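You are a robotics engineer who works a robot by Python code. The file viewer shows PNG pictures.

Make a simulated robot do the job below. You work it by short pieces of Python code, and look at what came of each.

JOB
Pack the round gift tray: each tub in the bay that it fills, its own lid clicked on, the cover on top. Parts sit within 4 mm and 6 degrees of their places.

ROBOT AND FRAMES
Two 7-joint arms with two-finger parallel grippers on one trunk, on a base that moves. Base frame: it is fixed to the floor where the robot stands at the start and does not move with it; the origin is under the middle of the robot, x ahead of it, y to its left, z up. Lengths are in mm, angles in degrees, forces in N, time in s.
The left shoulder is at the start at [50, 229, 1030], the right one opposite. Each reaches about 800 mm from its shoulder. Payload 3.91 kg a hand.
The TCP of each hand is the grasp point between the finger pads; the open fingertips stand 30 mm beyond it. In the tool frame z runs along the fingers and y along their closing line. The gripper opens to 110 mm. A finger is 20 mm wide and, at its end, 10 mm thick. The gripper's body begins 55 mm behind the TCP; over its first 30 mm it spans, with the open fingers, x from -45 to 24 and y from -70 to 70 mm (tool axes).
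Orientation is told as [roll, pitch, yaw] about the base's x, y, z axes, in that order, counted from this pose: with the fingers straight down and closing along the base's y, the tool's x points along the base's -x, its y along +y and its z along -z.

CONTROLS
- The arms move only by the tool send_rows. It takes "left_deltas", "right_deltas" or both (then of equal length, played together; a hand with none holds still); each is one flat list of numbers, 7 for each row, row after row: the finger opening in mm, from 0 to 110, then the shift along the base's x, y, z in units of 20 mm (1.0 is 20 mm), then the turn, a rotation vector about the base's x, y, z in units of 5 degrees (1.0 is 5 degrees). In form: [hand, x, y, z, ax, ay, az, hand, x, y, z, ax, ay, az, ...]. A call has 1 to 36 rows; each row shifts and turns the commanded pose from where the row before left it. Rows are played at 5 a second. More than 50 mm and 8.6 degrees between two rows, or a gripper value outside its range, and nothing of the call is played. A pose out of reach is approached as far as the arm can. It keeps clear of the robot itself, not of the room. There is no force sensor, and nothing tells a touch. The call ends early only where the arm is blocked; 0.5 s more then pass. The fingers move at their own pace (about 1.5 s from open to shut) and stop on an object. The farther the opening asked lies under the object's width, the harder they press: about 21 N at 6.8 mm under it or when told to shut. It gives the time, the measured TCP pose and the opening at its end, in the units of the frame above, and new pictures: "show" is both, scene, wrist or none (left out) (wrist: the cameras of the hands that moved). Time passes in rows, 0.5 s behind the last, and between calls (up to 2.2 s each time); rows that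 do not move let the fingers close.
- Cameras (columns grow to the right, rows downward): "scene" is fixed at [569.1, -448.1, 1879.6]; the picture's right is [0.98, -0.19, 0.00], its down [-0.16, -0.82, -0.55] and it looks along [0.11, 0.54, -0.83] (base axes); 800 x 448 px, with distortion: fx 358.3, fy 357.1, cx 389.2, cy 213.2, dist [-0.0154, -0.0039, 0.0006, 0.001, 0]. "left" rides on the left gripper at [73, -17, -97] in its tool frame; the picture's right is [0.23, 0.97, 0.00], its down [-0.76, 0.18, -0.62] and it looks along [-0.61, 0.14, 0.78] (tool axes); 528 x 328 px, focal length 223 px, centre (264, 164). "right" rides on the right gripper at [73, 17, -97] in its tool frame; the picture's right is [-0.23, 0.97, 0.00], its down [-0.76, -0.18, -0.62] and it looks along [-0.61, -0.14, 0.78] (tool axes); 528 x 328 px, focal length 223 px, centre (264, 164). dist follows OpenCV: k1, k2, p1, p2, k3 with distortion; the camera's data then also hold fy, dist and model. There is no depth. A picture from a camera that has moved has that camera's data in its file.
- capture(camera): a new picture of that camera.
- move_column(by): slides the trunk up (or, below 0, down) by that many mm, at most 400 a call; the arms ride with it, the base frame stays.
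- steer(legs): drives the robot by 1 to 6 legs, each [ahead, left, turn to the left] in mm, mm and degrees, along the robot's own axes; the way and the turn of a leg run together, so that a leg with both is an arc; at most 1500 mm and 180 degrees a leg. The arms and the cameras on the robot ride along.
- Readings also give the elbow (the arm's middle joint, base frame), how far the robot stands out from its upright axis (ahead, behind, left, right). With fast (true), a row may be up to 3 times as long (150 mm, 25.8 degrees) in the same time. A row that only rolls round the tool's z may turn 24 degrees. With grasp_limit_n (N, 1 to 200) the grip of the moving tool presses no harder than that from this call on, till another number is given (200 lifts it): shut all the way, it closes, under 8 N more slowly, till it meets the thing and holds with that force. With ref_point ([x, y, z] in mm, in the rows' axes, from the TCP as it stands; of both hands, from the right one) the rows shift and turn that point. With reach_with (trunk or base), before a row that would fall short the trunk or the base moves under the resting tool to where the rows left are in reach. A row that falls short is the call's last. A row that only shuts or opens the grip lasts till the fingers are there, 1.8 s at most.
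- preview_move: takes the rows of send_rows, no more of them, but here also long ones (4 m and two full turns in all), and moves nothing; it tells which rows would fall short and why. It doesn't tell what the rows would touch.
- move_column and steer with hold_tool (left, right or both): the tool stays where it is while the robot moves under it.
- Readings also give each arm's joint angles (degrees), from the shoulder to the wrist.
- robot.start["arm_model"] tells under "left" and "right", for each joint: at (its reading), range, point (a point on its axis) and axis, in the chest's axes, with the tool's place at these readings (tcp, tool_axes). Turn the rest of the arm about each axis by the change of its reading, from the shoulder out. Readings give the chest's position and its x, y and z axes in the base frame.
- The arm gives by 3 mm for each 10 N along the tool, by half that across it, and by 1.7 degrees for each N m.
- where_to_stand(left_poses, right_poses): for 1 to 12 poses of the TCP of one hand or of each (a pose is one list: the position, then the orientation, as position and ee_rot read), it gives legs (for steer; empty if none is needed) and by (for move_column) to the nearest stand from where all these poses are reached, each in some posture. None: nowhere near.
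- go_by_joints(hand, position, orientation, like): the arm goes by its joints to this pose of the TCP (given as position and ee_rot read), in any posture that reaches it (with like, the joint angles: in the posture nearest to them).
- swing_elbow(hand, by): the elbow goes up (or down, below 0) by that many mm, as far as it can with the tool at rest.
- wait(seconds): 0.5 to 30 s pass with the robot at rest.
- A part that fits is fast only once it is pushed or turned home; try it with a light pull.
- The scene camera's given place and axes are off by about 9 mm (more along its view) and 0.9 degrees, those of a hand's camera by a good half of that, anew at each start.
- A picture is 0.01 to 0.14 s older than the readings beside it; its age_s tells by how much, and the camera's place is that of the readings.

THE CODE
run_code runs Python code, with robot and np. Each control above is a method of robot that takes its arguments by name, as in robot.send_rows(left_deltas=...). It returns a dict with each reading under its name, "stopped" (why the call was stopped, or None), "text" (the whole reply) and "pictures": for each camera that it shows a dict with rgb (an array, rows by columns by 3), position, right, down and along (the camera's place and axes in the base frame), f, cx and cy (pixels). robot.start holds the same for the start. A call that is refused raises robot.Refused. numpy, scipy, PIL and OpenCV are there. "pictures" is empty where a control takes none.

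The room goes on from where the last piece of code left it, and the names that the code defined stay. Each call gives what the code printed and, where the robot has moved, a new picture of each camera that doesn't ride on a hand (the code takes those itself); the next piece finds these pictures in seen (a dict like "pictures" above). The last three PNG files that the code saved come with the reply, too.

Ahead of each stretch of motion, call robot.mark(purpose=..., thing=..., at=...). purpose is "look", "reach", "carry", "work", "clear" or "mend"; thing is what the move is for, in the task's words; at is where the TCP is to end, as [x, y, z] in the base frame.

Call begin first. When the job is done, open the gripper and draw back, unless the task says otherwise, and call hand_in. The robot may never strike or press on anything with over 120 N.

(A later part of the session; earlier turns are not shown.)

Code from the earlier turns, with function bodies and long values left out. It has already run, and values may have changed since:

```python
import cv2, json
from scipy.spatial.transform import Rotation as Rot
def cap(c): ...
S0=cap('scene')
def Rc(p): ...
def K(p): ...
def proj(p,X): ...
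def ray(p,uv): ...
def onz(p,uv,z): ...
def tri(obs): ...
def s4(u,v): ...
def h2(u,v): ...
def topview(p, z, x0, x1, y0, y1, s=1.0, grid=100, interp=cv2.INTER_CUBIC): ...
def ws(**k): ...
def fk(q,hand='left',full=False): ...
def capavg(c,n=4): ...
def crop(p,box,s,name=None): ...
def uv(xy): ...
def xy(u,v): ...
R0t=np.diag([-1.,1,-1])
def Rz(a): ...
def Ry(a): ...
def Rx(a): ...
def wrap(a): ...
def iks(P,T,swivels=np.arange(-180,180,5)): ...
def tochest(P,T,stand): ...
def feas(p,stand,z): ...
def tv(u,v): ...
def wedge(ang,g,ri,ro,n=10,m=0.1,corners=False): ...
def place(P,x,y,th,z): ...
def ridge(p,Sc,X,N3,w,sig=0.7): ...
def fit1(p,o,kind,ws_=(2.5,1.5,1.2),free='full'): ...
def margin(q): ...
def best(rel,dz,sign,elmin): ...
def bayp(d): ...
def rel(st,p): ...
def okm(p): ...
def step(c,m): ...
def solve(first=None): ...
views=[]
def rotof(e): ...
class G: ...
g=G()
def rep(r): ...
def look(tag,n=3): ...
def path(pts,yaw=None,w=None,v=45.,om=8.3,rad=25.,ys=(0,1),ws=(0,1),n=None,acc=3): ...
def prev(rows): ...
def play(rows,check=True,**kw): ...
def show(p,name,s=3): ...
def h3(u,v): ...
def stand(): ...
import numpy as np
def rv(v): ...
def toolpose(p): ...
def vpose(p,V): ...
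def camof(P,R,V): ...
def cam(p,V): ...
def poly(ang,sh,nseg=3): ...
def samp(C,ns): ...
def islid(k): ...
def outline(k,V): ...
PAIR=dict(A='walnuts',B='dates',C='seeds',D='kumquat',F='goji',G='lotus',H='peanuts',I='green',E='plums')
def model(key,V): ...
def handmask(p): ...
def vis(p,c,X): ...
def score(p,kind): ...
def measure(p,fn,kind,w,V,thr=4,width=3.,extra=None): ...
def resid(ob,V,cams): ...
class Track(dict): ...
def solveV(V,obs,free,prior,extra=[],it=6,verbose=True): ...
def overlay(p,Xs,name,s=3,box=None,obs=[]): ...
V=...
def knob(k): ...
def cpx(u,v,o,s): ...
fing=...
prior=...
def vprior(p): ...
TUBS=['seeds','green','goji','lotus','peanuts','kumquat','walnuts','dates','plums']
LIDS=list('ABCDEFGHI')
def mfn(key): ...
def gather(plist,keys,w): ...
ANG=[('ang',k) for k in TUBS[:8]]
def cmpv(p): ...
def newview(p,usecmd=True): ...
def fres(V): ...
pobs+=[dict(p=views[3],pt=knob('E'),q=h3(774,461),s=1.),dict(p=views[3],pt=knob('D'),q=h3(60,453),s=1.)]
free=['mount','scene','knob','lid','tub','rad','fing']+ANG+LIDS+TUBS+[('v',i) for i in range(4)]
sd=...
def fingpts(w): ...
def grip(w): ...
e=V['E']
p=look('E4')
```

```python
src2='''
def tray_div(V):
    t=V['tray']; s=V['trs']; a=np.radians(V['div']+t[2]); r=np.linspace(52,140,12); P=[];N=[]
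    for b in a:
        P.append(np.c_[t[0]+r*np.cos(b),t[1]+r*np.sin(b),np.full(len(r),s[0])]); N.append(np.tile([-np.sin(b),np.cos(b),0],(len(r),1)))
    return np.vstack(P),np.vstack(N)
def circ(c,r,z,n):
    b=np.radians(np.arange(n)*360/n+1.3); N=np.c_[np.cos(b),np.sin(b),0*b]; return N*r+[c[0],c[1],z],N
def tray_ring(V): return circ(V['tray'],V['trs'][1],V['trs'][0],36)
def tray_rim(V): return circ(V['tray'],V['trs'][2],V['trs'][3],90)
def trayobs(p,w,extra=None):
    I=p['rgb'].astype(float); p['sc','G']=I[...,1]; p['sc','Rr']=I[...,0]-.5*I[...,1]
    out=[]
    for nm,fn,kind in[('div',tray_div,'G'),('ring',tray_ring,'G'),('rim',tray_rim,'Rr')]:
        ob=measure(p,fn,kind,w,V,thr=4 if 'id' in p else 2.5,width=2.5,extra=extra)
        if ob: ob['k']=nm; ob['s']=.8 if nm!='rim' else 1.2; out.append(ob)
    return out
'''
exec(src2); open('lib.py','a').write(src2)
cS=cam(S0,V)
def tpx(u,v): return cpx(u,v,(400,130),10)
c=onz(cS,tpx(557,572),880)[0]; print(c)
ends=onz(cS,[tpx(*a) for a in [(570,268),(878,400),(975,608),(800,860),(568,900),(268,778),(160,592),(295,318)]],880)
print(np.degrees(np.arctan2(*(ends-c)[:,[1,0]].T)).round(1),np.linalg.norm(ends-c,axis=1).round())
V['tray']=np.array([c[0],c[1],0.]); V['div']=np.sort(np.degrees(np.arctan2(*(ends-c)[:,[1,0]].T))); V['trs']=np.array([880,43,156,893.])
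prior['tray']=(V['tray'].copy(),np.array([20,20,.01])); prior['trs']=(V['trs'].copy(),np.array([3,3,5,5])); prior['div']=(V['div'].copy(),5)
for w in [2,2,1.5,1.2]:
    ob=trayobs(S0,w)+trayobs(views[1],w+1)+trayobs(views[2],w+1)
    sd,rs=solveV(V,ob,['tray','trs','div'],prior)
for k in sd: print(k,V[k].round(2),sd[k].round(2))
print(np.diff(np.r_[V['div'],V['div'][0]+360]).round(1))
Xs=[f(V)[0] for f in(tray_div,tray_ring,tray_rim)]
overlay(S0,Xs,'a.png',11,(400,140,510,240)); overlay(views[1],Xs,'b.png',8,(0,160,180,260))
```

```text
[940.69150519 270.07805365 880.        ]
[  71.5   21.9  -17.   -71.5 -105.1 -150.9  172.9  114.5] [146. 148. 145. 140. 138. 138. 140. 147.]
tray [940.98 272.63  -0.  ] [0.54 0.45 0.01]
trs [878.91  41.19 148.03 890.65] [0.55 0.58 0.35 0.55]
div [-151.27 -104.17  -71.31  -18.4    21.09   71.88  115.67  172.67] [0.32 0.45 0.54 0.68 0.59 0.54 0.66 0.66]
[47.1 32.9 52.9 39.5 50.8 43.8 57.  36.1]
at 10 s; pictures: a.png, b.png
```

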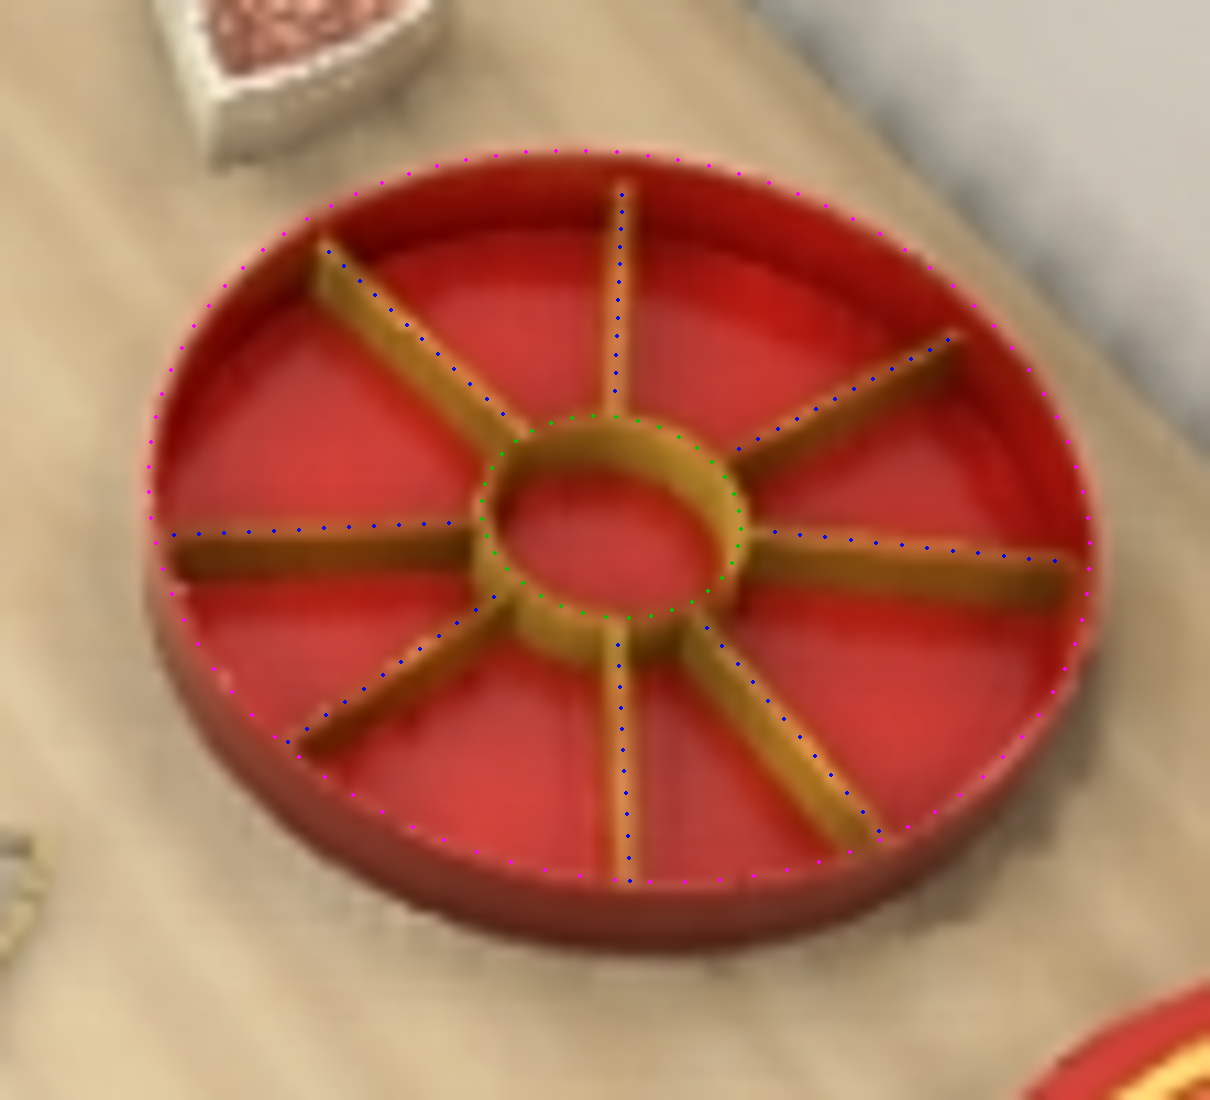

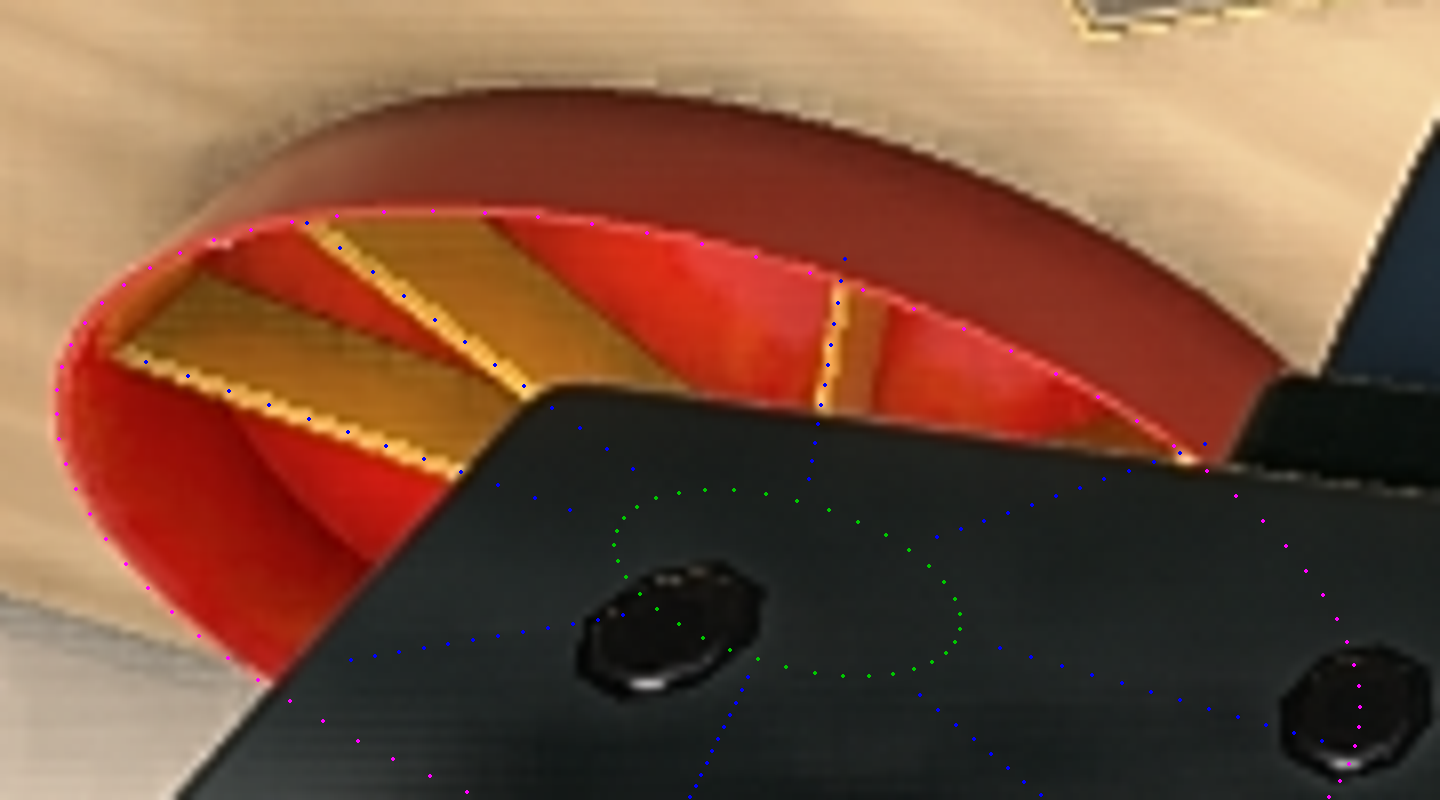

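```python
BAYI=dict(peanuts=0,seeds=1,walnuts=2,goji=3,kumquat=4,lotus=5,dates=6,green=7)
def baydir(k):
    d=np.r_[V['div'],V['div'][0]+360]; i=BAYI[k]; return (d[i]+d[i+1])/2+V['tray'][2]
tc=uv(V['tray']); pu={k:uv(V[k]) for k in LIDS+TUBS}; pu['cover']=uv(onz(cS,s4(1192,858),915)[0]); print({k:v.round() for k,v in pu.items()},tc)
jobs=[(l,t,tc if t=='plums' else bayp(baydir(t))) for l,t in PAIR.items()]
ST=np.array([(u,v,h) for u in [285,235,170] for v in range(-250,651,40) for h in [-85,-75,-65,-55,-45,-30,-10]]+[(0,0,-19.8)],float)
D=np.linalg.norm(ST[:,None,:2]-ST[None,:,:2],axis=2)+4*np.abs(ST[:,None,2]-ST[None,:,2]); D=np.where(D>0,D+500,0).astype(np.float32)
jm=[[okm(pu[a]),okm(pu[b]),okm(c)] for a,b,c in jobs]
solve(8)
```

```text
{'A': array([ 596., -490.]), 'B': array([ 743., -374.]), 'C': array([ 697., -208.]), 'D': array([702., -60.]), 'E': array([553., -40.]), 'F': array([735.,  98.]), 'G': array([609., 419.]), 'H': array([1026.,  339.]), 'I': array([910., 591.]), 'seeds': array([ 561., -203.]), 'green': array([716., 545.]), 'goji': array([839., 428.]), 'lotus': array([562., 573.]), 'peanuts': array([1016.,  182.]), 'kumquat': array([1044.,  520.]), 'walnuts': array([628., 241.]), 'dates': array([820., 240.]), 'plums': array([ 750., -517.]), 'cover': array([ 991., -441.])} [977.7010269  -62.22994632]
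cost 4559.672912597656
('E', 'plums') [  0.    0.  -19.8] [285. -90. -55.] [285. -90. -55.]
('I', 'green') [285. 230. -55.] [285. 230. -55.] [285. 230. -55.]
('D', 'kumquat') [285. 230. -55.] [285. 230. -55.] [285.  70. -75.]
('C', 'seeds') [285.  70. -75.] [285.  70. -75.] [285.  70. -75.]
('H', 'peanuts') [285.  70. -75.] [285.  70. -75.] [285.  70. -75.]
('A', 'walnuts') [285.  70. -75.] [ 285. -130.  -45.] [ 285. -130.  -45.]
('B', 'dates') [ 285. -130.  -45.] [ 285. -130.  -45.] [ 285. -130.  -45.]
('G', 'lotus') [ 285. -130.  -30.] [ 285. -130.  -30.] [ 285. -130.  -30.]
('F', 'goji') [ 285. -130.  -30.] [ 285. -130.  -30.] [ 285. -170.  -65.]
cover [ 285. -170.  -65.]
at 10 s; pictures: none, as the robot has not moved
```

```python
robot.mark(purpose='carry',thing='lid of the round plums tub',at=[V['plums'][0],V['plums'][1],925])
r=robot.move_column(by=150); g.P=g.P+[0,0,150]; rep(r); print(r['text'])
p=look('E5'); newview(p); show(p,'a.png')
s=cap('scene'); crop(s,(40,150,400,448),4,'b.png')
for tg in [[[900,400],[750,600]],[[880,500],[700,700],[900,200]],[[950,270],[500,440],[690,500]],[[880,-230],[940,272]],[[340,730],[930,375],[430,600]]]:
    print(tg); ws(left_poses=[[t[0],t[1],1000,0,0,150] for t in tg])
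```

```text
t 12.8 pos [ 533.3  147.4 1037.8] rot [0.1, 0.0, 89.8] w 14.2 err [-0.3 -2.1 -1.7] [ 0.   0.1 -0.2] stop None
   q [99.7, 29.7, -96.1, 80.1, -81.4, 90.1, -40.2] elbow [326.4, 365.2, 1224.2] base [1.3, -2.0, -0.0] chest z 1180.0
clock: 12.8
left_position: [533.3, 147.4, 1037.8]
left_ee_rot: [0.1, 0.0, 89.8]
left_width: 14.2
left_joint angles: [99.7, 29.7, -96.1, 80.1, -81.4, 90.1, -40.2]
left_elbow: [326.4, 365.2, 1224.2]
right_position: [441.1, -39.1, 1278.2]
right_ee_rot: [-0.1, 0.0, -0.1]
right_width: 109.9
right_joint angles: [119.7, 12.4, -78.6, 70.1, -66.5, 115.1, -114.0]
right_elbow: [315.4, -275.7, 1333.4]
trunk travel left (down, up): [-400.0, 103.0]
robot x, y, heading: [1.3, -2.0, -0.0]
stands out: [590.0, 295.0, 431.0, 344.0]
chest position: [-0.1, -0.4, 1180.0]
chest axes: [[1.0, 0.0, -0.0002], [0.0, 1.0, -0.0001], [0.0002, 0.0001, 1.0]]
[[900, 400], [750, 600]]
legs: [[225.0, 150.0, 0.0], [0.0, 0.0, -60.0]]
by: 0.0
[[880, 500], [700, 700], [900, 200]]
legs: [[225.0, 150.0, 0.0], [0.0, 0.0, -30.0]]
by: 0.0
[[950, 270], [500, 440], [690, 500]]
legs: [[300.0, -75.0, 0.0], [0.0, 0.0, -30.0]]
by: 0.0
[[880, -230], [940, 272]]
legs: [[300.0, 0.0, 0.0], [0.0, 0.0, -60.0]]
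by: 0.0
[[340, 730], [930, 375], [430, 600]]
legs: [[225.0, 150.0, 0.0], [0.0, 0.0, -30.0]]
by: 0.0
at 13 s; pictures: scene, a.png, b.png
```

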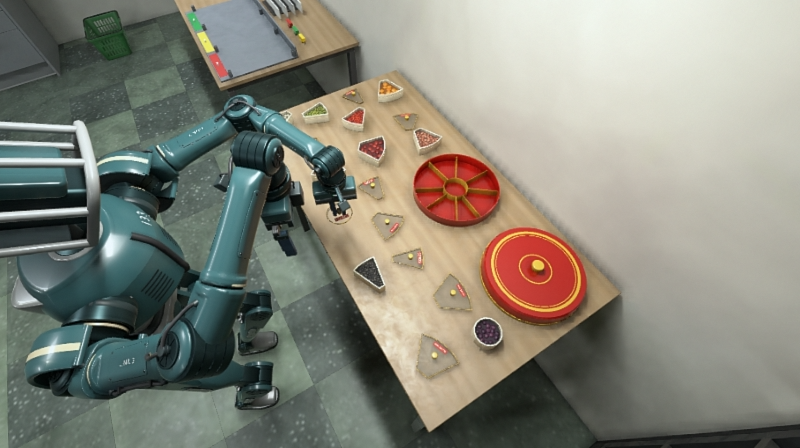

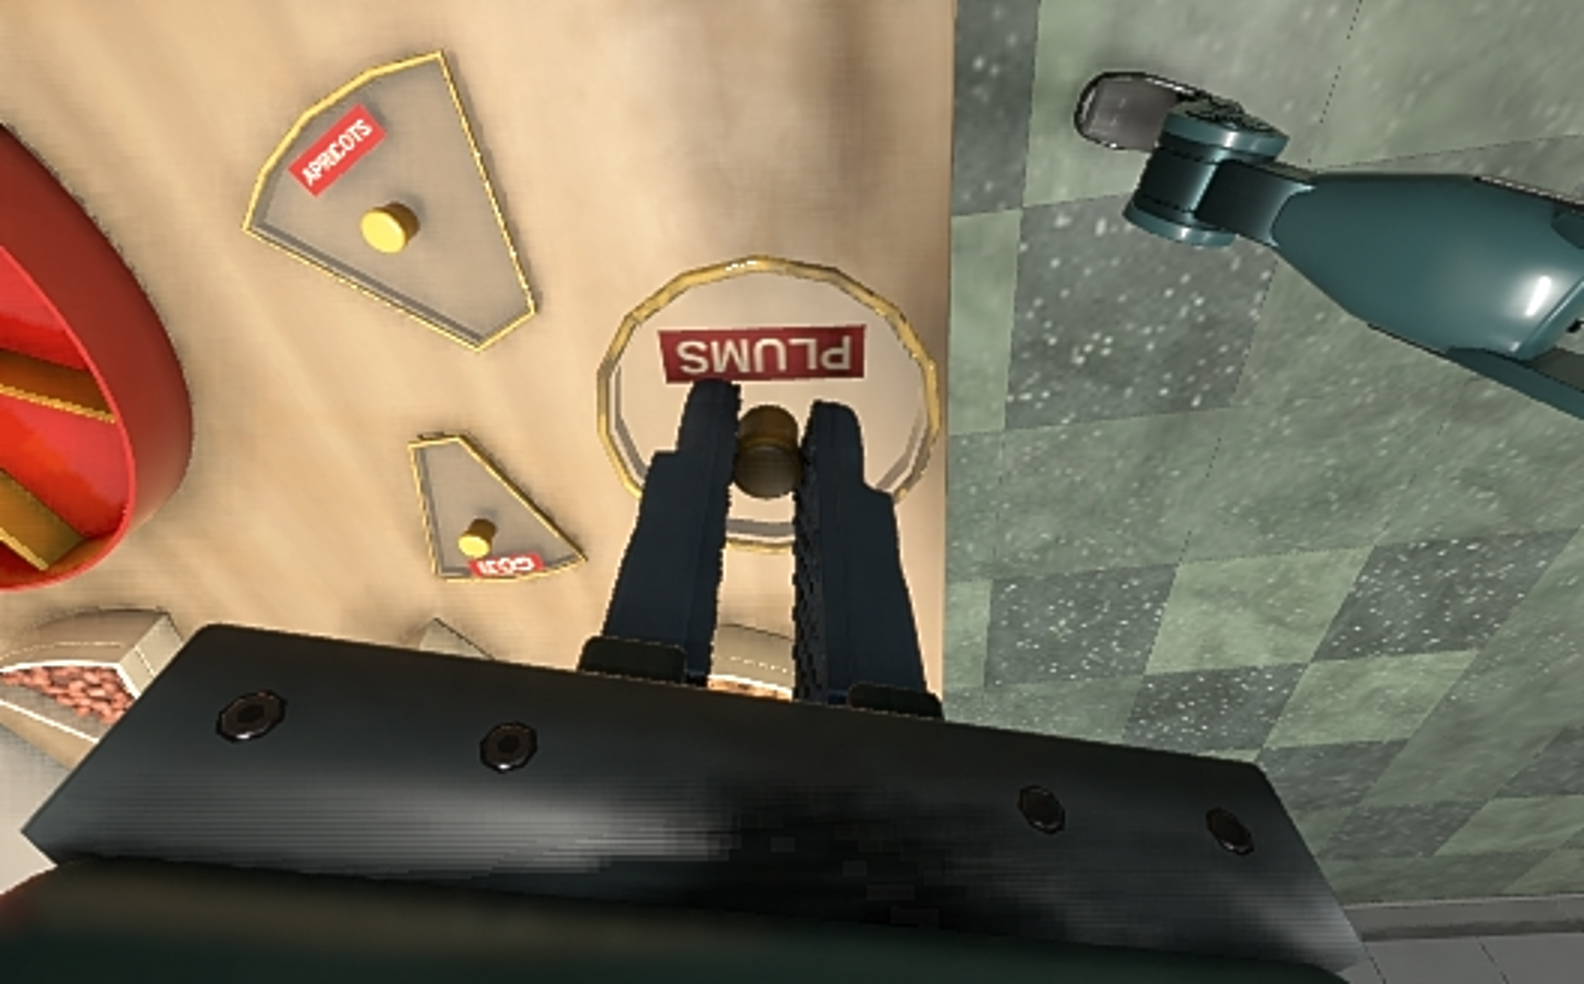

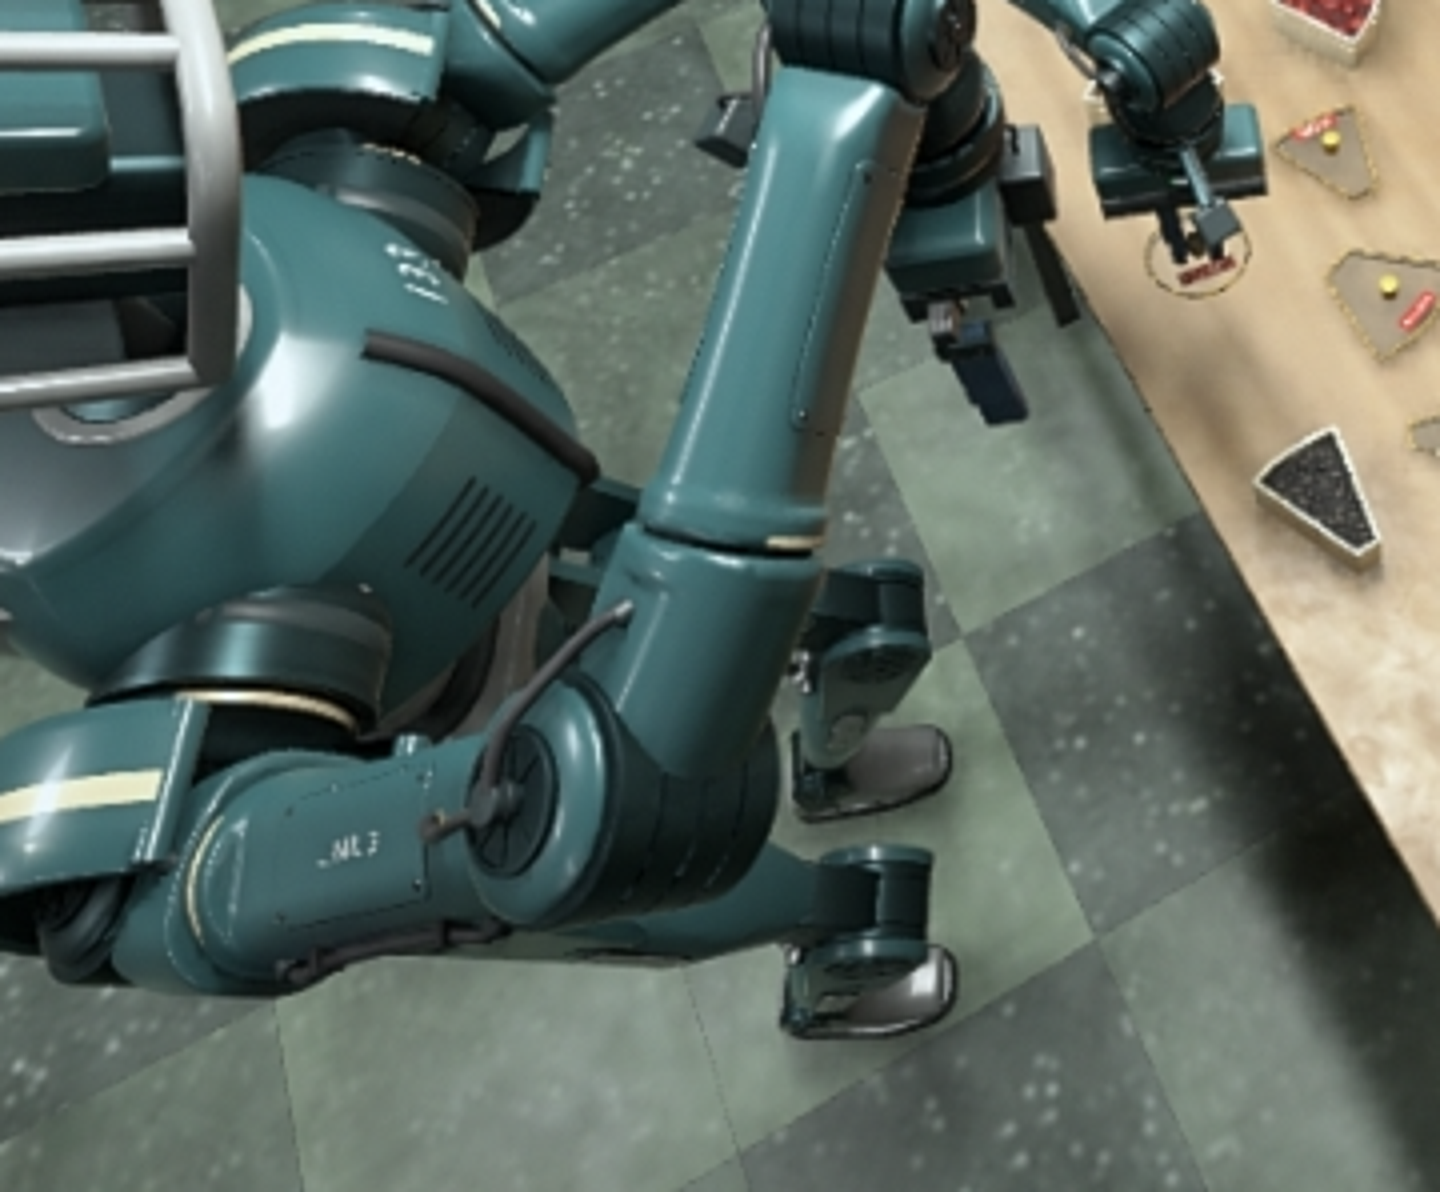

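```python
def probe(x,y,h):
    sh=np.array([x,y])+Rz(h)[:2,:2]@[50,229]
    tg=[sh+585*np.array([np.cos(np.radians(a)),np.sin(np.radians(a))]) for a in [h+10,h+55,h+95]]
    r=robot.where_to_stand(left_poses=[[t[0],t[1],990,0,0,h+200] for t in tg]); print((x,y,h),'u',uv(np.array([x,y]))[0].round(),'->',r['text'].replace('\n',' '))
for st in [(300,0,-30),(300,0,0),(300,75,-30),(300,75,0),(300,75,-60),(375,-150,-30),(375,-150,-60),(375,-150,0),(225,225,-30),(225,225,-60),(225,225,0)]: probe(*st)
```

```text
(300, 0, -30) u 282.0 -> legs: None by: None
(300, 0, 0) u 282.0 -> legs: [[225.0, 150.0, 0.0], [0.0, 0.0, -30.0]] by: 0.0
(300, 75, -30) u 308.0 -> legs: None by: None
(300, 75, 0) u 308.0 -> legs: [[150.0, 375.0, 0.0], [0.0, 0.0, -60.0]] by: 0.0
(300, 75, -60) u 308.0 -> legs: None by: None
(375, -150, -30) u 302.0 -> legs: None by: None
(375, -150, -60) u 302.0 -> legs: None by: None
(375, -150, 0) u 302.0 -> legs: [[225.0, 150.0, 0.0], [0.0, 0.0, -60.0]] by: 0.0
(225, 225, -30) u 288.0 -> legs: None by: None
(225, 225, -60) u 288.0 -> legs: None by: None
(225, 225, 0) u 288.0 -> legs: [[150.0, 375.0, 0.0], [0.0, 0.0, -30.0]] by: 0.0
at 13 s; pictures: scene
```

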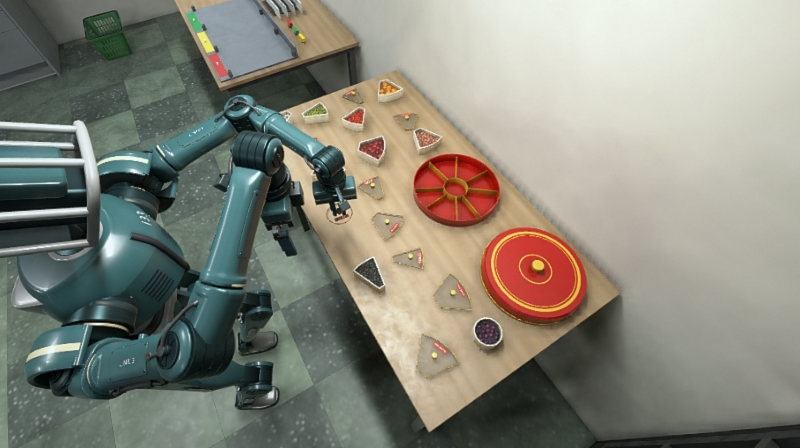

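```python
def probe(x,y,h,r0=560):
    sh=np.array([x,y])+Rz(h)[:2,:2]@[50,229]
    tg=[sh+r0*np.array([np.cos(np.radians(a)),np.sin(np.radians(a))]) for a in [h+25,h+55,h+85]]
    r=robot.where_to_stand(left_poses=[[t[0],t[1],990,0,0,h+200] for t in tg]); print((x,y,h),'u',uv(np.array([x,y]))[0].round(),'->',r['text'].replace('\n',' '))
for st in [(300,0,-60),(225,150,-30),(300,0,-30),(300,0,0),(300,75,-30),(300,75,-60),(375,-150,-30),(375,-150,-60),(225,225,-30),(225,225,-60)]: probe(*st); probe(*st,575)
```

```text
(300, 0, -60) u 282.0 -> legs: [[300.0, 0.0, 0.0], [0.0, 0.0, -60.0]] by: 0.0
(300, 0, -60) u 282.0 -> legs: [[300.0, 0.0, 0.0], [0.0, 0.0, -60.0]] by: 0.0
(225, 150, -30) u 263.0 -> legs: [[225.0, 300.0, 0.0], [0.0, 0.0, -60.0]] by: -200.0
(225, 150, -30) u 263.0 -> legs: [[225.0, 300.0, 0.0], [0.0, 0.0, -60.0]] by: -200.0
(300, 0, -30) u 282.0 -> legs: [[225.0, 150.0, 0.0], [0.0, 0.0, -60.0]] by: 0.0
(300, 0, -30) u 282.0 -> legs: None by: None
(300, 0, 0) u 282.0 -> legs: [[225.0, 150.0, 0.0], [0.0, 0.0, -30.0]] by: 0.0
(300, 0, 0) u 282.0 -> legs: [[225.0, 150.0, 0.0], [0.0, 0.0, -30.0]] by: 0.0
(300, 75, -30) u 308.0 -> legs: None by: None
(300, 75, -30) u 308.0 -> legs: None by: None
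(300, 75, -60) u 308.0 -> legs: None by: None
(300, 75, -60) u 308.0 -> legs: None by: None
(375, -150, -30) u 302.0 -> legs: [[300.0, 0.0, 0.0], [0.0, 0.0, -60.0]] by: 0.0
(375, -150, -30) u 302.0 -> legs: None by: None
(375, -150, -60) u 302.0 -> legs: None by: None
(375, -150, -60) u 302.0 -> legs: None by: None
(225, 225, -30) u 288.0 -> legs: [[150.0, 375.0, 0.0], [0.0, 0.0, -60.0]] by: 0.0
(225, 225, -30) u 288.0 -> legs: None by: None
(225, 225, -60) u 288.0 -> legs: None by: None
(225, 225, -60) u 288.0 -> legs: None by: None
at 13 s; pictures: scene
```

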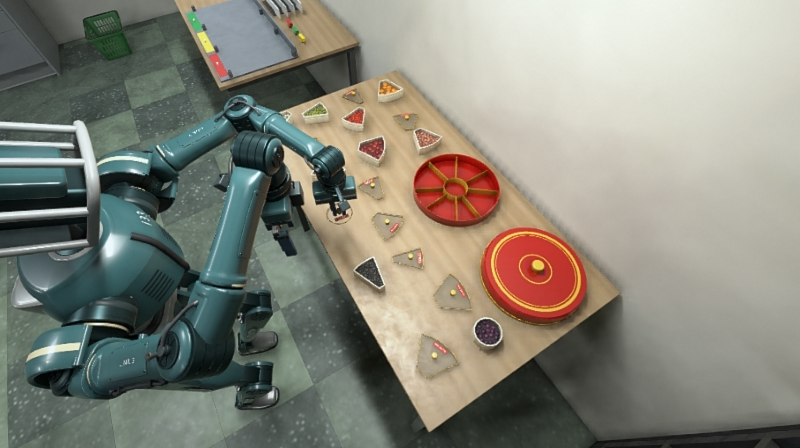

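```python
ST=np.array([(u,v,h) for v in range(-270,651,30) for h in [-85,-78,-70,-60,-50,-40,-25,-10] for u in [272 if h<=-78 else (264 if h<=-70 else 256),190]]+[(0,0,-19.8)],float)
D=np.linalg.norm(ST[:,None,:2]-ST[None,:,:2],axis=2)+4*np.abs(ST[:,None,2]-ST[None,:,2]); D=np.where(D>0,D+500,0).astype(np.float32)
def okm(p):
    r,a=rel(ST,p); return np.where((r>275)&(r<588)&(a>-12)&(a<108),0,1e6)
jm=[[okm(pu[a]),okm(pu[b]),okm(c)] for a,b,c in jobs]
solve(8)
```

```text
cost 5190.276550292969
('E', 'plums') [  0.    0.  -19.8] [190. -60. -70.] [190. -60. -70.]
('G', 'lotus') [190. -30. -40.] [190. -30. -40.] [256. 210. -60.]
('I', 'green') [256. 210. -60.] [256. 300. -60.] [256. 300. -60.]
('D', 'kumquat') [256. 300. -60.] [256. 300. -60.] [272.  90. -78.]
('C', 'seeds') [272.  90. -78.] [272.  90. -78.] [272.  90. -78.]
('H', 'peanuts') [272.  90. -78.] [272.  90. -78.] [272.  90. -78.]
('A', 'walnuts') [272.  90. -78.] [256. -90. -50.] [256. -90. -50.]
('B', 'dates') [256. -90. -50.] [256. -90. -50.] [256. -90. -50.]
('F', 'goji') [256. -90. -50.] [256. -90. -50.] [ 272. -120.  -78.]
cover [ 272. -120.  -78.]
at 13 s; pictures: none, as the robot has not moved
```

```python
def chest(r): 
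    A=np.array(r['chest axes']).T; h=np.degrees(np.arctan2(A[1,0]-A[0,1],A[0,0]+A[1,1])); return np.array(r['chest position']),h
def drive(u,v,hrel,**kw):
    c0,h0=chest(g.r); t=xy(u,v); th=wrap(hrel+19.8-h0); d=Rz(-h0)[:2,:2]@(t-c0[:2]); a=np.radians(th)
    M=np.array([[np.sin(a),-(1-np.cos(a))],[1-np.cos(a),np.sin(a)]])/a if abs(a)>1e-4 else np.eye(2)
    leg=np.r_[np.linalg.solve(M,d),th]
    us=[]
    for s in np.linspace(0,1,11)[1:]:
        b=a*s; Ms=np.array([[np.sin(b),-(1-np.cos(b))],[1-np.cos(b),np.sin(b)]])/a if abs(a)>1e-4 else np.eye(2)*s
        us.append(uv(c0[:2]+Rz(h0)[:2,:2]@Ms@leg[:2])[0])
    print('leg',leg.round(1),'max u on the way',round(max(us)))
    if max(us)>max(u,uv(c0)[0])+8: print('arc bulges toward the table; not driven'); return
    r=robot.steer(legs=[[float(x) for x in leg]],**kw); c1,h1=chest(r); Rd=Rz(h1-h0)
    if not kw: g.P=c1+Rd@(g.P-c0); g.R=Rd@g.R; g.yaw+=wrap(h1-h0)
    rep(r); print('   stand',uv(c1).round(1),round(h1-19.8,2),'stands out',r['stands out'])
    if r['stopped']: print(r['text'])
robot.mark(purpose='carry',thing='lid of the round plums tub',at=[V['plums'][0],V['plums'][1],925])
drive(215,-75,-70)
p=look('E6'); newview(p)
Xs=[model(k,V)[0] for k in LIDS+TUBS if k!='E']
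overlay(p,Xs,'a.png',3)
```

```text
leg [211.9 102.3 -50.2] max u on the way 215
t 15.3 pos [ 691.2 -304.8 1038.9] rot [0.0, 0.0, 40.5] w 14.2 err [-1.  -1.4  0. ] [ 0.   0.  -0.1] stop None
   q [99.7, 29.6, -96.1, 80.0, -81.4, 90.3, -40.2] elbow [720.5, -1.5, 1225.8] base [228.7, 4.0, -49.5] chest z 1179.4
   stand [218.9 -74.2] -69.2 stands out [591.0, 295.0, 431.0, 344.0]
at 15 s; pictures: scene, a.png
```

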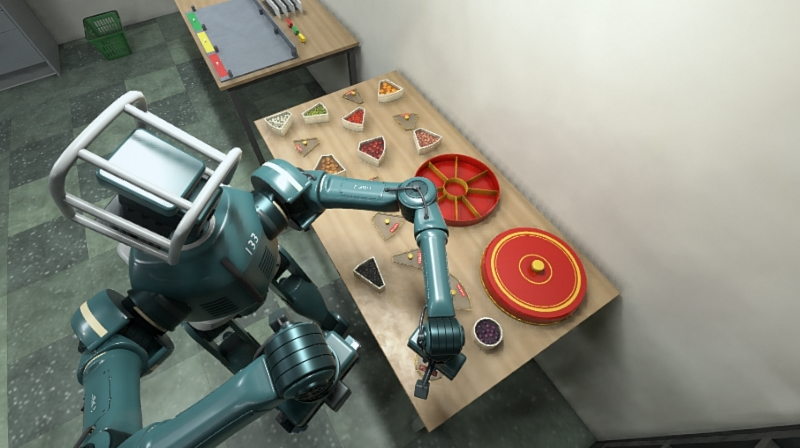

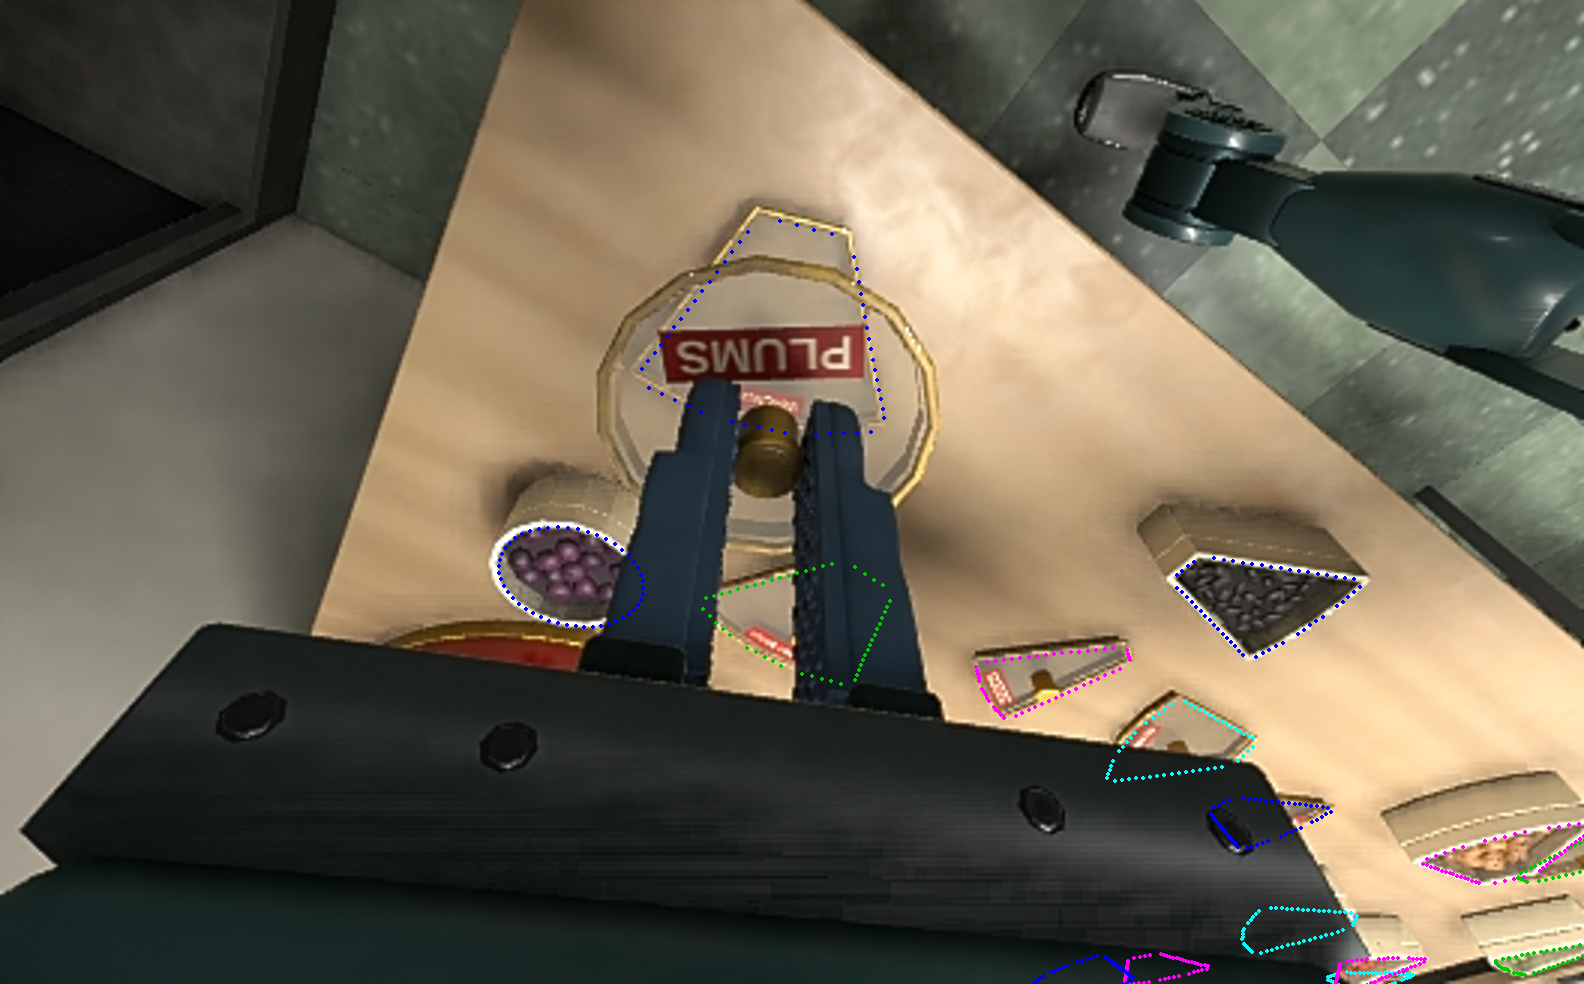

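```python
src3='''
def heldfn(p,k,hk):
    def fn(V):
        P,N=outline(k,V); h=V[hk]; Rh=Rx(h[4])@Ry(h[5])@Rz(h[3]); Pt,R=vpose(p,V); Rw=R@R0t
        return (np.c_[P,np.zeros(len(P))]@Rh.T+h[:3])@Rw.T+Pt, np.c_[N,np.zeros(len(N))]@(Rw@Rh).T
    return fn
def heldpoly(p,V):
    k,hk=p['held']; return proj(cam(p,V),heldfn(p,k,hk)(V)[0])
def notheld(p,solid=False):
    """points of other things that the held lid's edge or label do not disturb"""
    if not p.get('held'): return None
    m=np.zeros(p['rgb'].shape[:2],np.uint8); H=cv2.convexHull(heldpoly(p,V).round().astype(np.int32))
    cv2.polylines(m,[H],True,1,9)
    inside=np.zeros_like(m); cv2.fillConvexPoly(inside,H,1)
    if p.get('tubheld') or solid:
        k,hk=p['held']; X=heldfn(p,k,hk)(V)[0]; c=cam(p,V)
        cv2.fillConvexPoly(m,cv2.convexHull(proj(c,np.vstack([X,X-[0,0,45]])).round().astype(np.int32)),1); m=cv2.dilate(m,np.ones((7,7),np.uint8))
    else:
        I=p['rgb'].astype(float); red=((I[...,0]>1.9*I[...,1])&(inside>0)).astype(np.uint8); m|=cv2.dilate(red,np.ones((5,5),np.uint8))
        Pt,R=vpose(p,V); kk=proj(cam(p,V),np.array([[x,y,z] for x in(-9,9) for y in(-9,9) for z in(15,32)])@R.T+Pt); cv2.fillConvexPoly(m,cv2.convexHull(kk.round().astype(np.int32)),1)
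    def ex(c,X):
        ui=np.clip(proj(c,X).round().astype(int),0,[527,327]); return m[ui[:,1],ui[:,0]]==0
    return ex
def gather(plist,keys,w,maxd=520):
    out=[]
    for p in plist:
        ex=notheld(p) if 'id' in p else None
        for k in keys:
            if k not in p.get('present',LIDS+TUBS): continue
            if 'id' in p and np.linalg.norm(cam(p,V)['position']-[V[k][0],V[k][1],870])>maxd: continue
            ob=measure(p,mfn(k),'gold' if islid(k) else 'white',w,V,thr=5 if 'id' in p else 3,width=2 if islid(k) else 3,extra=ex)
            if ob: ob['k']=k; ob['s']=.6 if 'id' in p else .7; out.append(ob)
    return out
def heldobs(p,w):
    k,hk=p['held']; ob=measure(p,heldfn(p,k,hk),'gold',w,V,thr=4,width=2.2)
    if ob: ob['k']=hk; ob['s']=.8; return [ob]
    return []
def summary(obs,rs): print([(ob['p'].get('id','s'),ob.get('k'),len(r),round(float(np.median(np.abs(r))*ob['s']),2)) for ob,r in zip(obs,rs) if 'k' in ob])
'''
exec(src3); open('lib.py','a').write(src3)
present=set(LIDS+TUBS)-{'E'}
V['hE']=np.array([0,0,-31.,0,0,0]); prior['hE']=(V['hE'].copy(),np.array([3,3,2,.01,.7,.7]))
for p in views[4:]: p['held']=('E','hE'); p['present']=set(present)
for w in [3,2,2]:
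    ob=sum([heldobs(p,w) for p in views[4:]],[]); sd,rs=solveV(V,ob,['hE'],prior)
print(V['hE'].round(2),sd['hE'].round(2)); summary(ob,rs)
for i in (4,5,6):
    W=dict(V); sd,rs=solveV(W,heldobs(views[i],2),['hE'],prior); print(i,W['hE'].round(2))
prior['v',6]=(prior['v',6][0],np.array([1.5,1.5,.6,.12,.12,.2]))
free=['mount','scene','knob','lid','tub','rad','fing','hE']+ANG+LIDS+TUBS+[('v',i) for i in range(len(views))]
for w in [4,3,2,1.5]:
    obs=gather([S0]+views[:5],LIDS+TUBS,1.5,700)+gather(views[5:],LIDS+TUBS,w)+sum([heldobs(p,2) for p in views[4:]],[])
    sd,rs=solveV(V,obs+pobs,free,prior,[fres],it=5)
for k in free[:8]+['plums','A','seeds']: print(k,V[k].round(2),sd[k].round(2))
summary(obs,rs)
for p in views: cmpv(p)
p=views[6]; overlay(p,[model(k,V)[0] for k in present]+[heldfn(p,'E','hE')(V)[0]],'a.png',5,(140,50,480,260))
```

```text
[  0.87  -0.   -30.17   0.     0.06  -0.14] [0.17 0.1  0.35 0.01 0.44 0.43]
[(4, 'hE', 32, 0.3), (5, 'hE', 25, 0.3), (6, 'hE', 20, 0.3)]
4 [ 8.900e-01 -1.000e-02 -3.034e+01  0.000e+00  1.200e-01 -1.300e-01]
5 [ 8.2e-01  0.0e+00 -3.0e+01  0.0e+00  7.0e-02 -1.0e-02]
6 [  1.12   0.19 -30.42  -0.    -0.19  -0.14]
mount [ 6.99  5.06 -0.19 -0.12  0.07 -0.2 ] [0.62 0.39 1.14 0.08 0.09 0.11]
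scene [ 0.68 -8.11 -6.07 -0.33  0.33  0.33] [3.   2.02 3.11 0.13 0.14 0.13]
knob [-2.1000e-01  8.7275e+02] [0.83 1.21]
lid [  4.7   51.72 147.33 858.47] [0.36 0.84 0.85 1.11]
tub [  4.7   49.51 145.48 891.69] [0.57 1.55 1.53 1.12]
rad [37.27 36.86] [0.27 0.25]
fing [ 1.39  0.1  -0.44] [0.38 0.9  0.31]
hE [  0.63   0.04 -30.23   0.     0.06  -0.17] [0.69 0.29 1.23 0.01 0.44 0.43]
plums [ 881.24 -234.32    0.  ] [ 1.33  1.3  10.  ]
A [ 727.28 -261.49   39.81] [1.27 1.29 0.38]
seeds [596.79  -1.57 116.28] [0.96 1.6  0.36]
[('s', 'A', 22, 0.2), ('s', 'B', 21, 0.11), ('s', 'C', 34, 0.2), ('s', 'D', 24, 0.34), ('s', 'E', 46, 0.2), ('s', 'F', 12, 0.29), ('s', 'G', 19, 0.4), ('s', 'I', 12, 0.38), ('s', 'seeds', 51, 0.1), ('s', 'green', 51, 0.1), ('s', 'goji', 51, 0.2), ('s', 'lotus', 51, 0.1), ('s', 'peanuts', 51, 0.09), ('s', 'kumquat', 51, 0.09), ('s', 'walnuts', 51, 0.1), ('s', 'dates', 51, 0.1), ('s', 'plums', 48, 0.02), (0, 'C', 6, 0.1), (0, 'D', 32, 0.1), (0, 'E', 30, 0.1), (0, 'F', 27, 0.11), (0, 'G', 37, 0.1), (0, 'green', 51, 0.1), (0, 'lotus', 51, 0.1), (0, 'walnuts', 41, 0.09), (0, 'dates', 51, 0.1), (1, 'C', 48, 0.1), (1, 'D', 42, 0.1), (1, 'E', 48, 0.11), (1, 'F', 27, 0.1), (1, 'G', 34, 0.2), (1, 'seeds', 13, 0.11), (1, 'lotus', 42, 0.1), (1, 'walnuts', 16, 0.1), (2, 'D', 51, 0.1), (2, 'E', 48, 0.17), (2, 'F', 27, 0.1), (2, 'peanuts', 6, 0.16), (3, 'D', 34, 0.09), (3, 'E', 33, 0.28), (4, 'D', 32, 0.02), (5, 'D', 50, 0.1), (5, 'F', 50, 0.11), (6, 'A', 22, 0.08), (6, 'B', 5, 0.12), (6, 'C', 26, 0.2), (6, 'seeds', 51, 0.09), (6, 'plums', 23, 0.1), (4, 'hE', 32, 0.3), (5, 'hE', 25, 0.3), (6, 'hE', 20, 0.3)]
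0 start fit-cmd [0.39 0.31 0.09] [-0.02 -0.06  0.11]  read-cmd [0.41 0.52 0.21] [-0.04  0.05 -0.  ]
1 E1 fit-cmd [ 0.11  1.74 -1.05] [-0.   -0.03 -0.13]  read-cmd [ 1.51  1.89 -1.79] [-0.08 -0.15  0.3 ]
2 E2 fit-cmd [-0.59  0.33  0.42] [-0.08  0.03 -0.  ]  read-cmd [-1.38 -0.09  0.33] [-0.21  0.07 -0.19]
3 E3 fit-cmd [ 0.17 -0.05 -0.45] [-0.03  0.01 -0.03]  read-cmd [-0.33  0.19  0.05] [-0.09  0.08 -0.16]
4 E4 fit-cmd [-0.32 -0.93 -0.13] [-0.01  0.   -0.08]  read-cmd [-1.03 -1.42 -0.85] [-0.03  0.08 -0.17]
5 E5 fit-cmd [-0.24 -0.48 -0.78] [-0.08  0.05 -0.06]  read-cmd [-0.53 -1.25 -1.33] [-0.06  0.08 -0.16]
6 E6 fit-cmd [-0.22  0.91  0.06] [-0.   -0.05 -0.01]  read-cmd [-1.33 -0.36  0.42] [ 0.08  0.05 -0.14]
at 15 s; pictures: a.png
```

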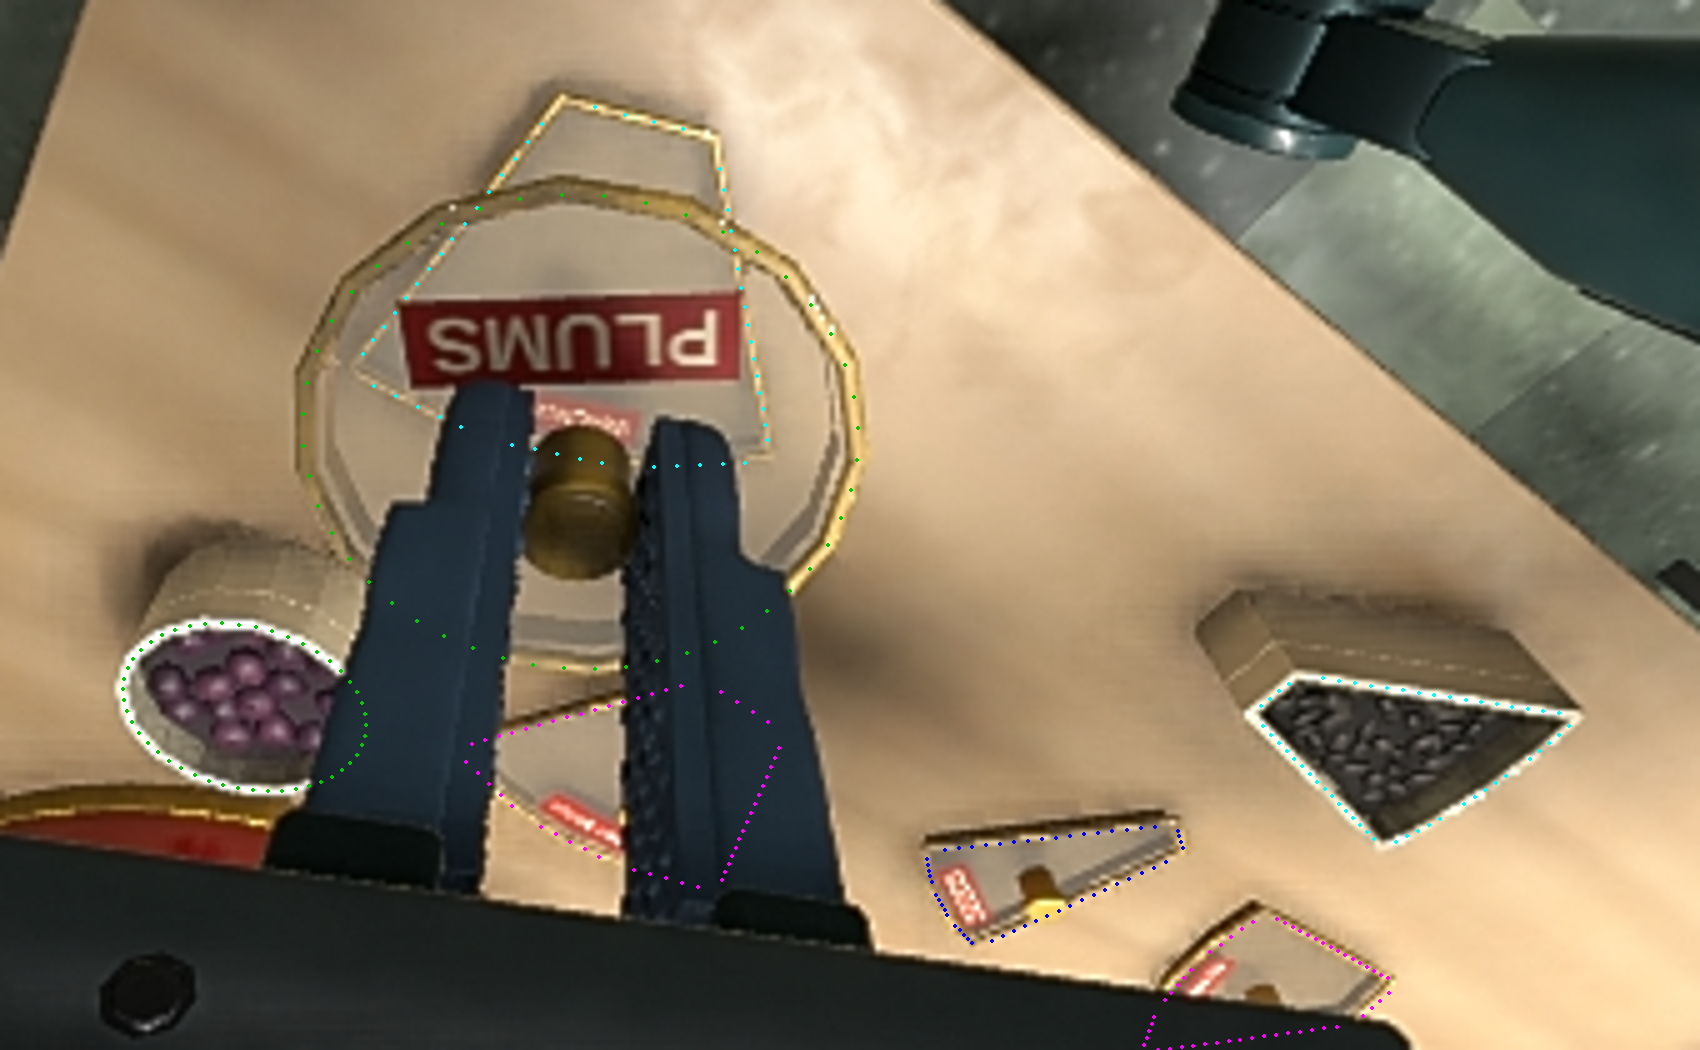

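```python
def snap(tag,held=None,tubheld=False,usecmd=True):
    p=look(tag); newview(p,usecmd); p['present']=set(present); p['held']=held; p['tubheld']=tubheld; return p
t=V['plums']
robot.mark(purpose='carry',thing='lid of the round plums tub',at=[t[0],t[1],925])
play(path([[t[0],t[1],985],[t[0],t[1],948]],rad=40))
p=snap('E7',('E','hE'))
overlay(p,[model(k,V)[0] for k in present]+[heldfn(p,'E','hE')(V)[0]],'a.png',3)
for w in [4,3,2]:
    ob=gather([p],['plums'],w)+heldobs(p,2)
    W=dict(V); sd,rs=solveV(W,ob,['plums','hE'],prior); V['plums']=W['plums']
print(W['plums'].round(2),W['hE'].round(2)); summary(ob,rs)
overlay(p,[model('plums',V)[0],heldfn(p,'E','hE')(V)[0]],'b.png',9,(180,50,340,200))
```

```text
t 17.3 pos [ 878.6 -234.1  947.1] rot [0.0, 0.1, 40.4] w 14.1 err [-2.6  0.2 -0.9] [-0.06  0.08 -0.2 ] stop None
   q [88.9, 36.5, -97.3, 52.1, -85.8, 83.1, -74.8] elbow [737.9, 26.1, 1170.8] base [228.2, 4.2, -49.5] chest z 1179.8
[ 881.24 -233.07   -1.71] [  0.2   -0.15 -29.72   0.    -0.03  -0.25]
[(7, 'plums', 19, 0.22), (7, 'hE', 26, 0.44)]
at 17 s; pictures: scene, a.png, b.png
```

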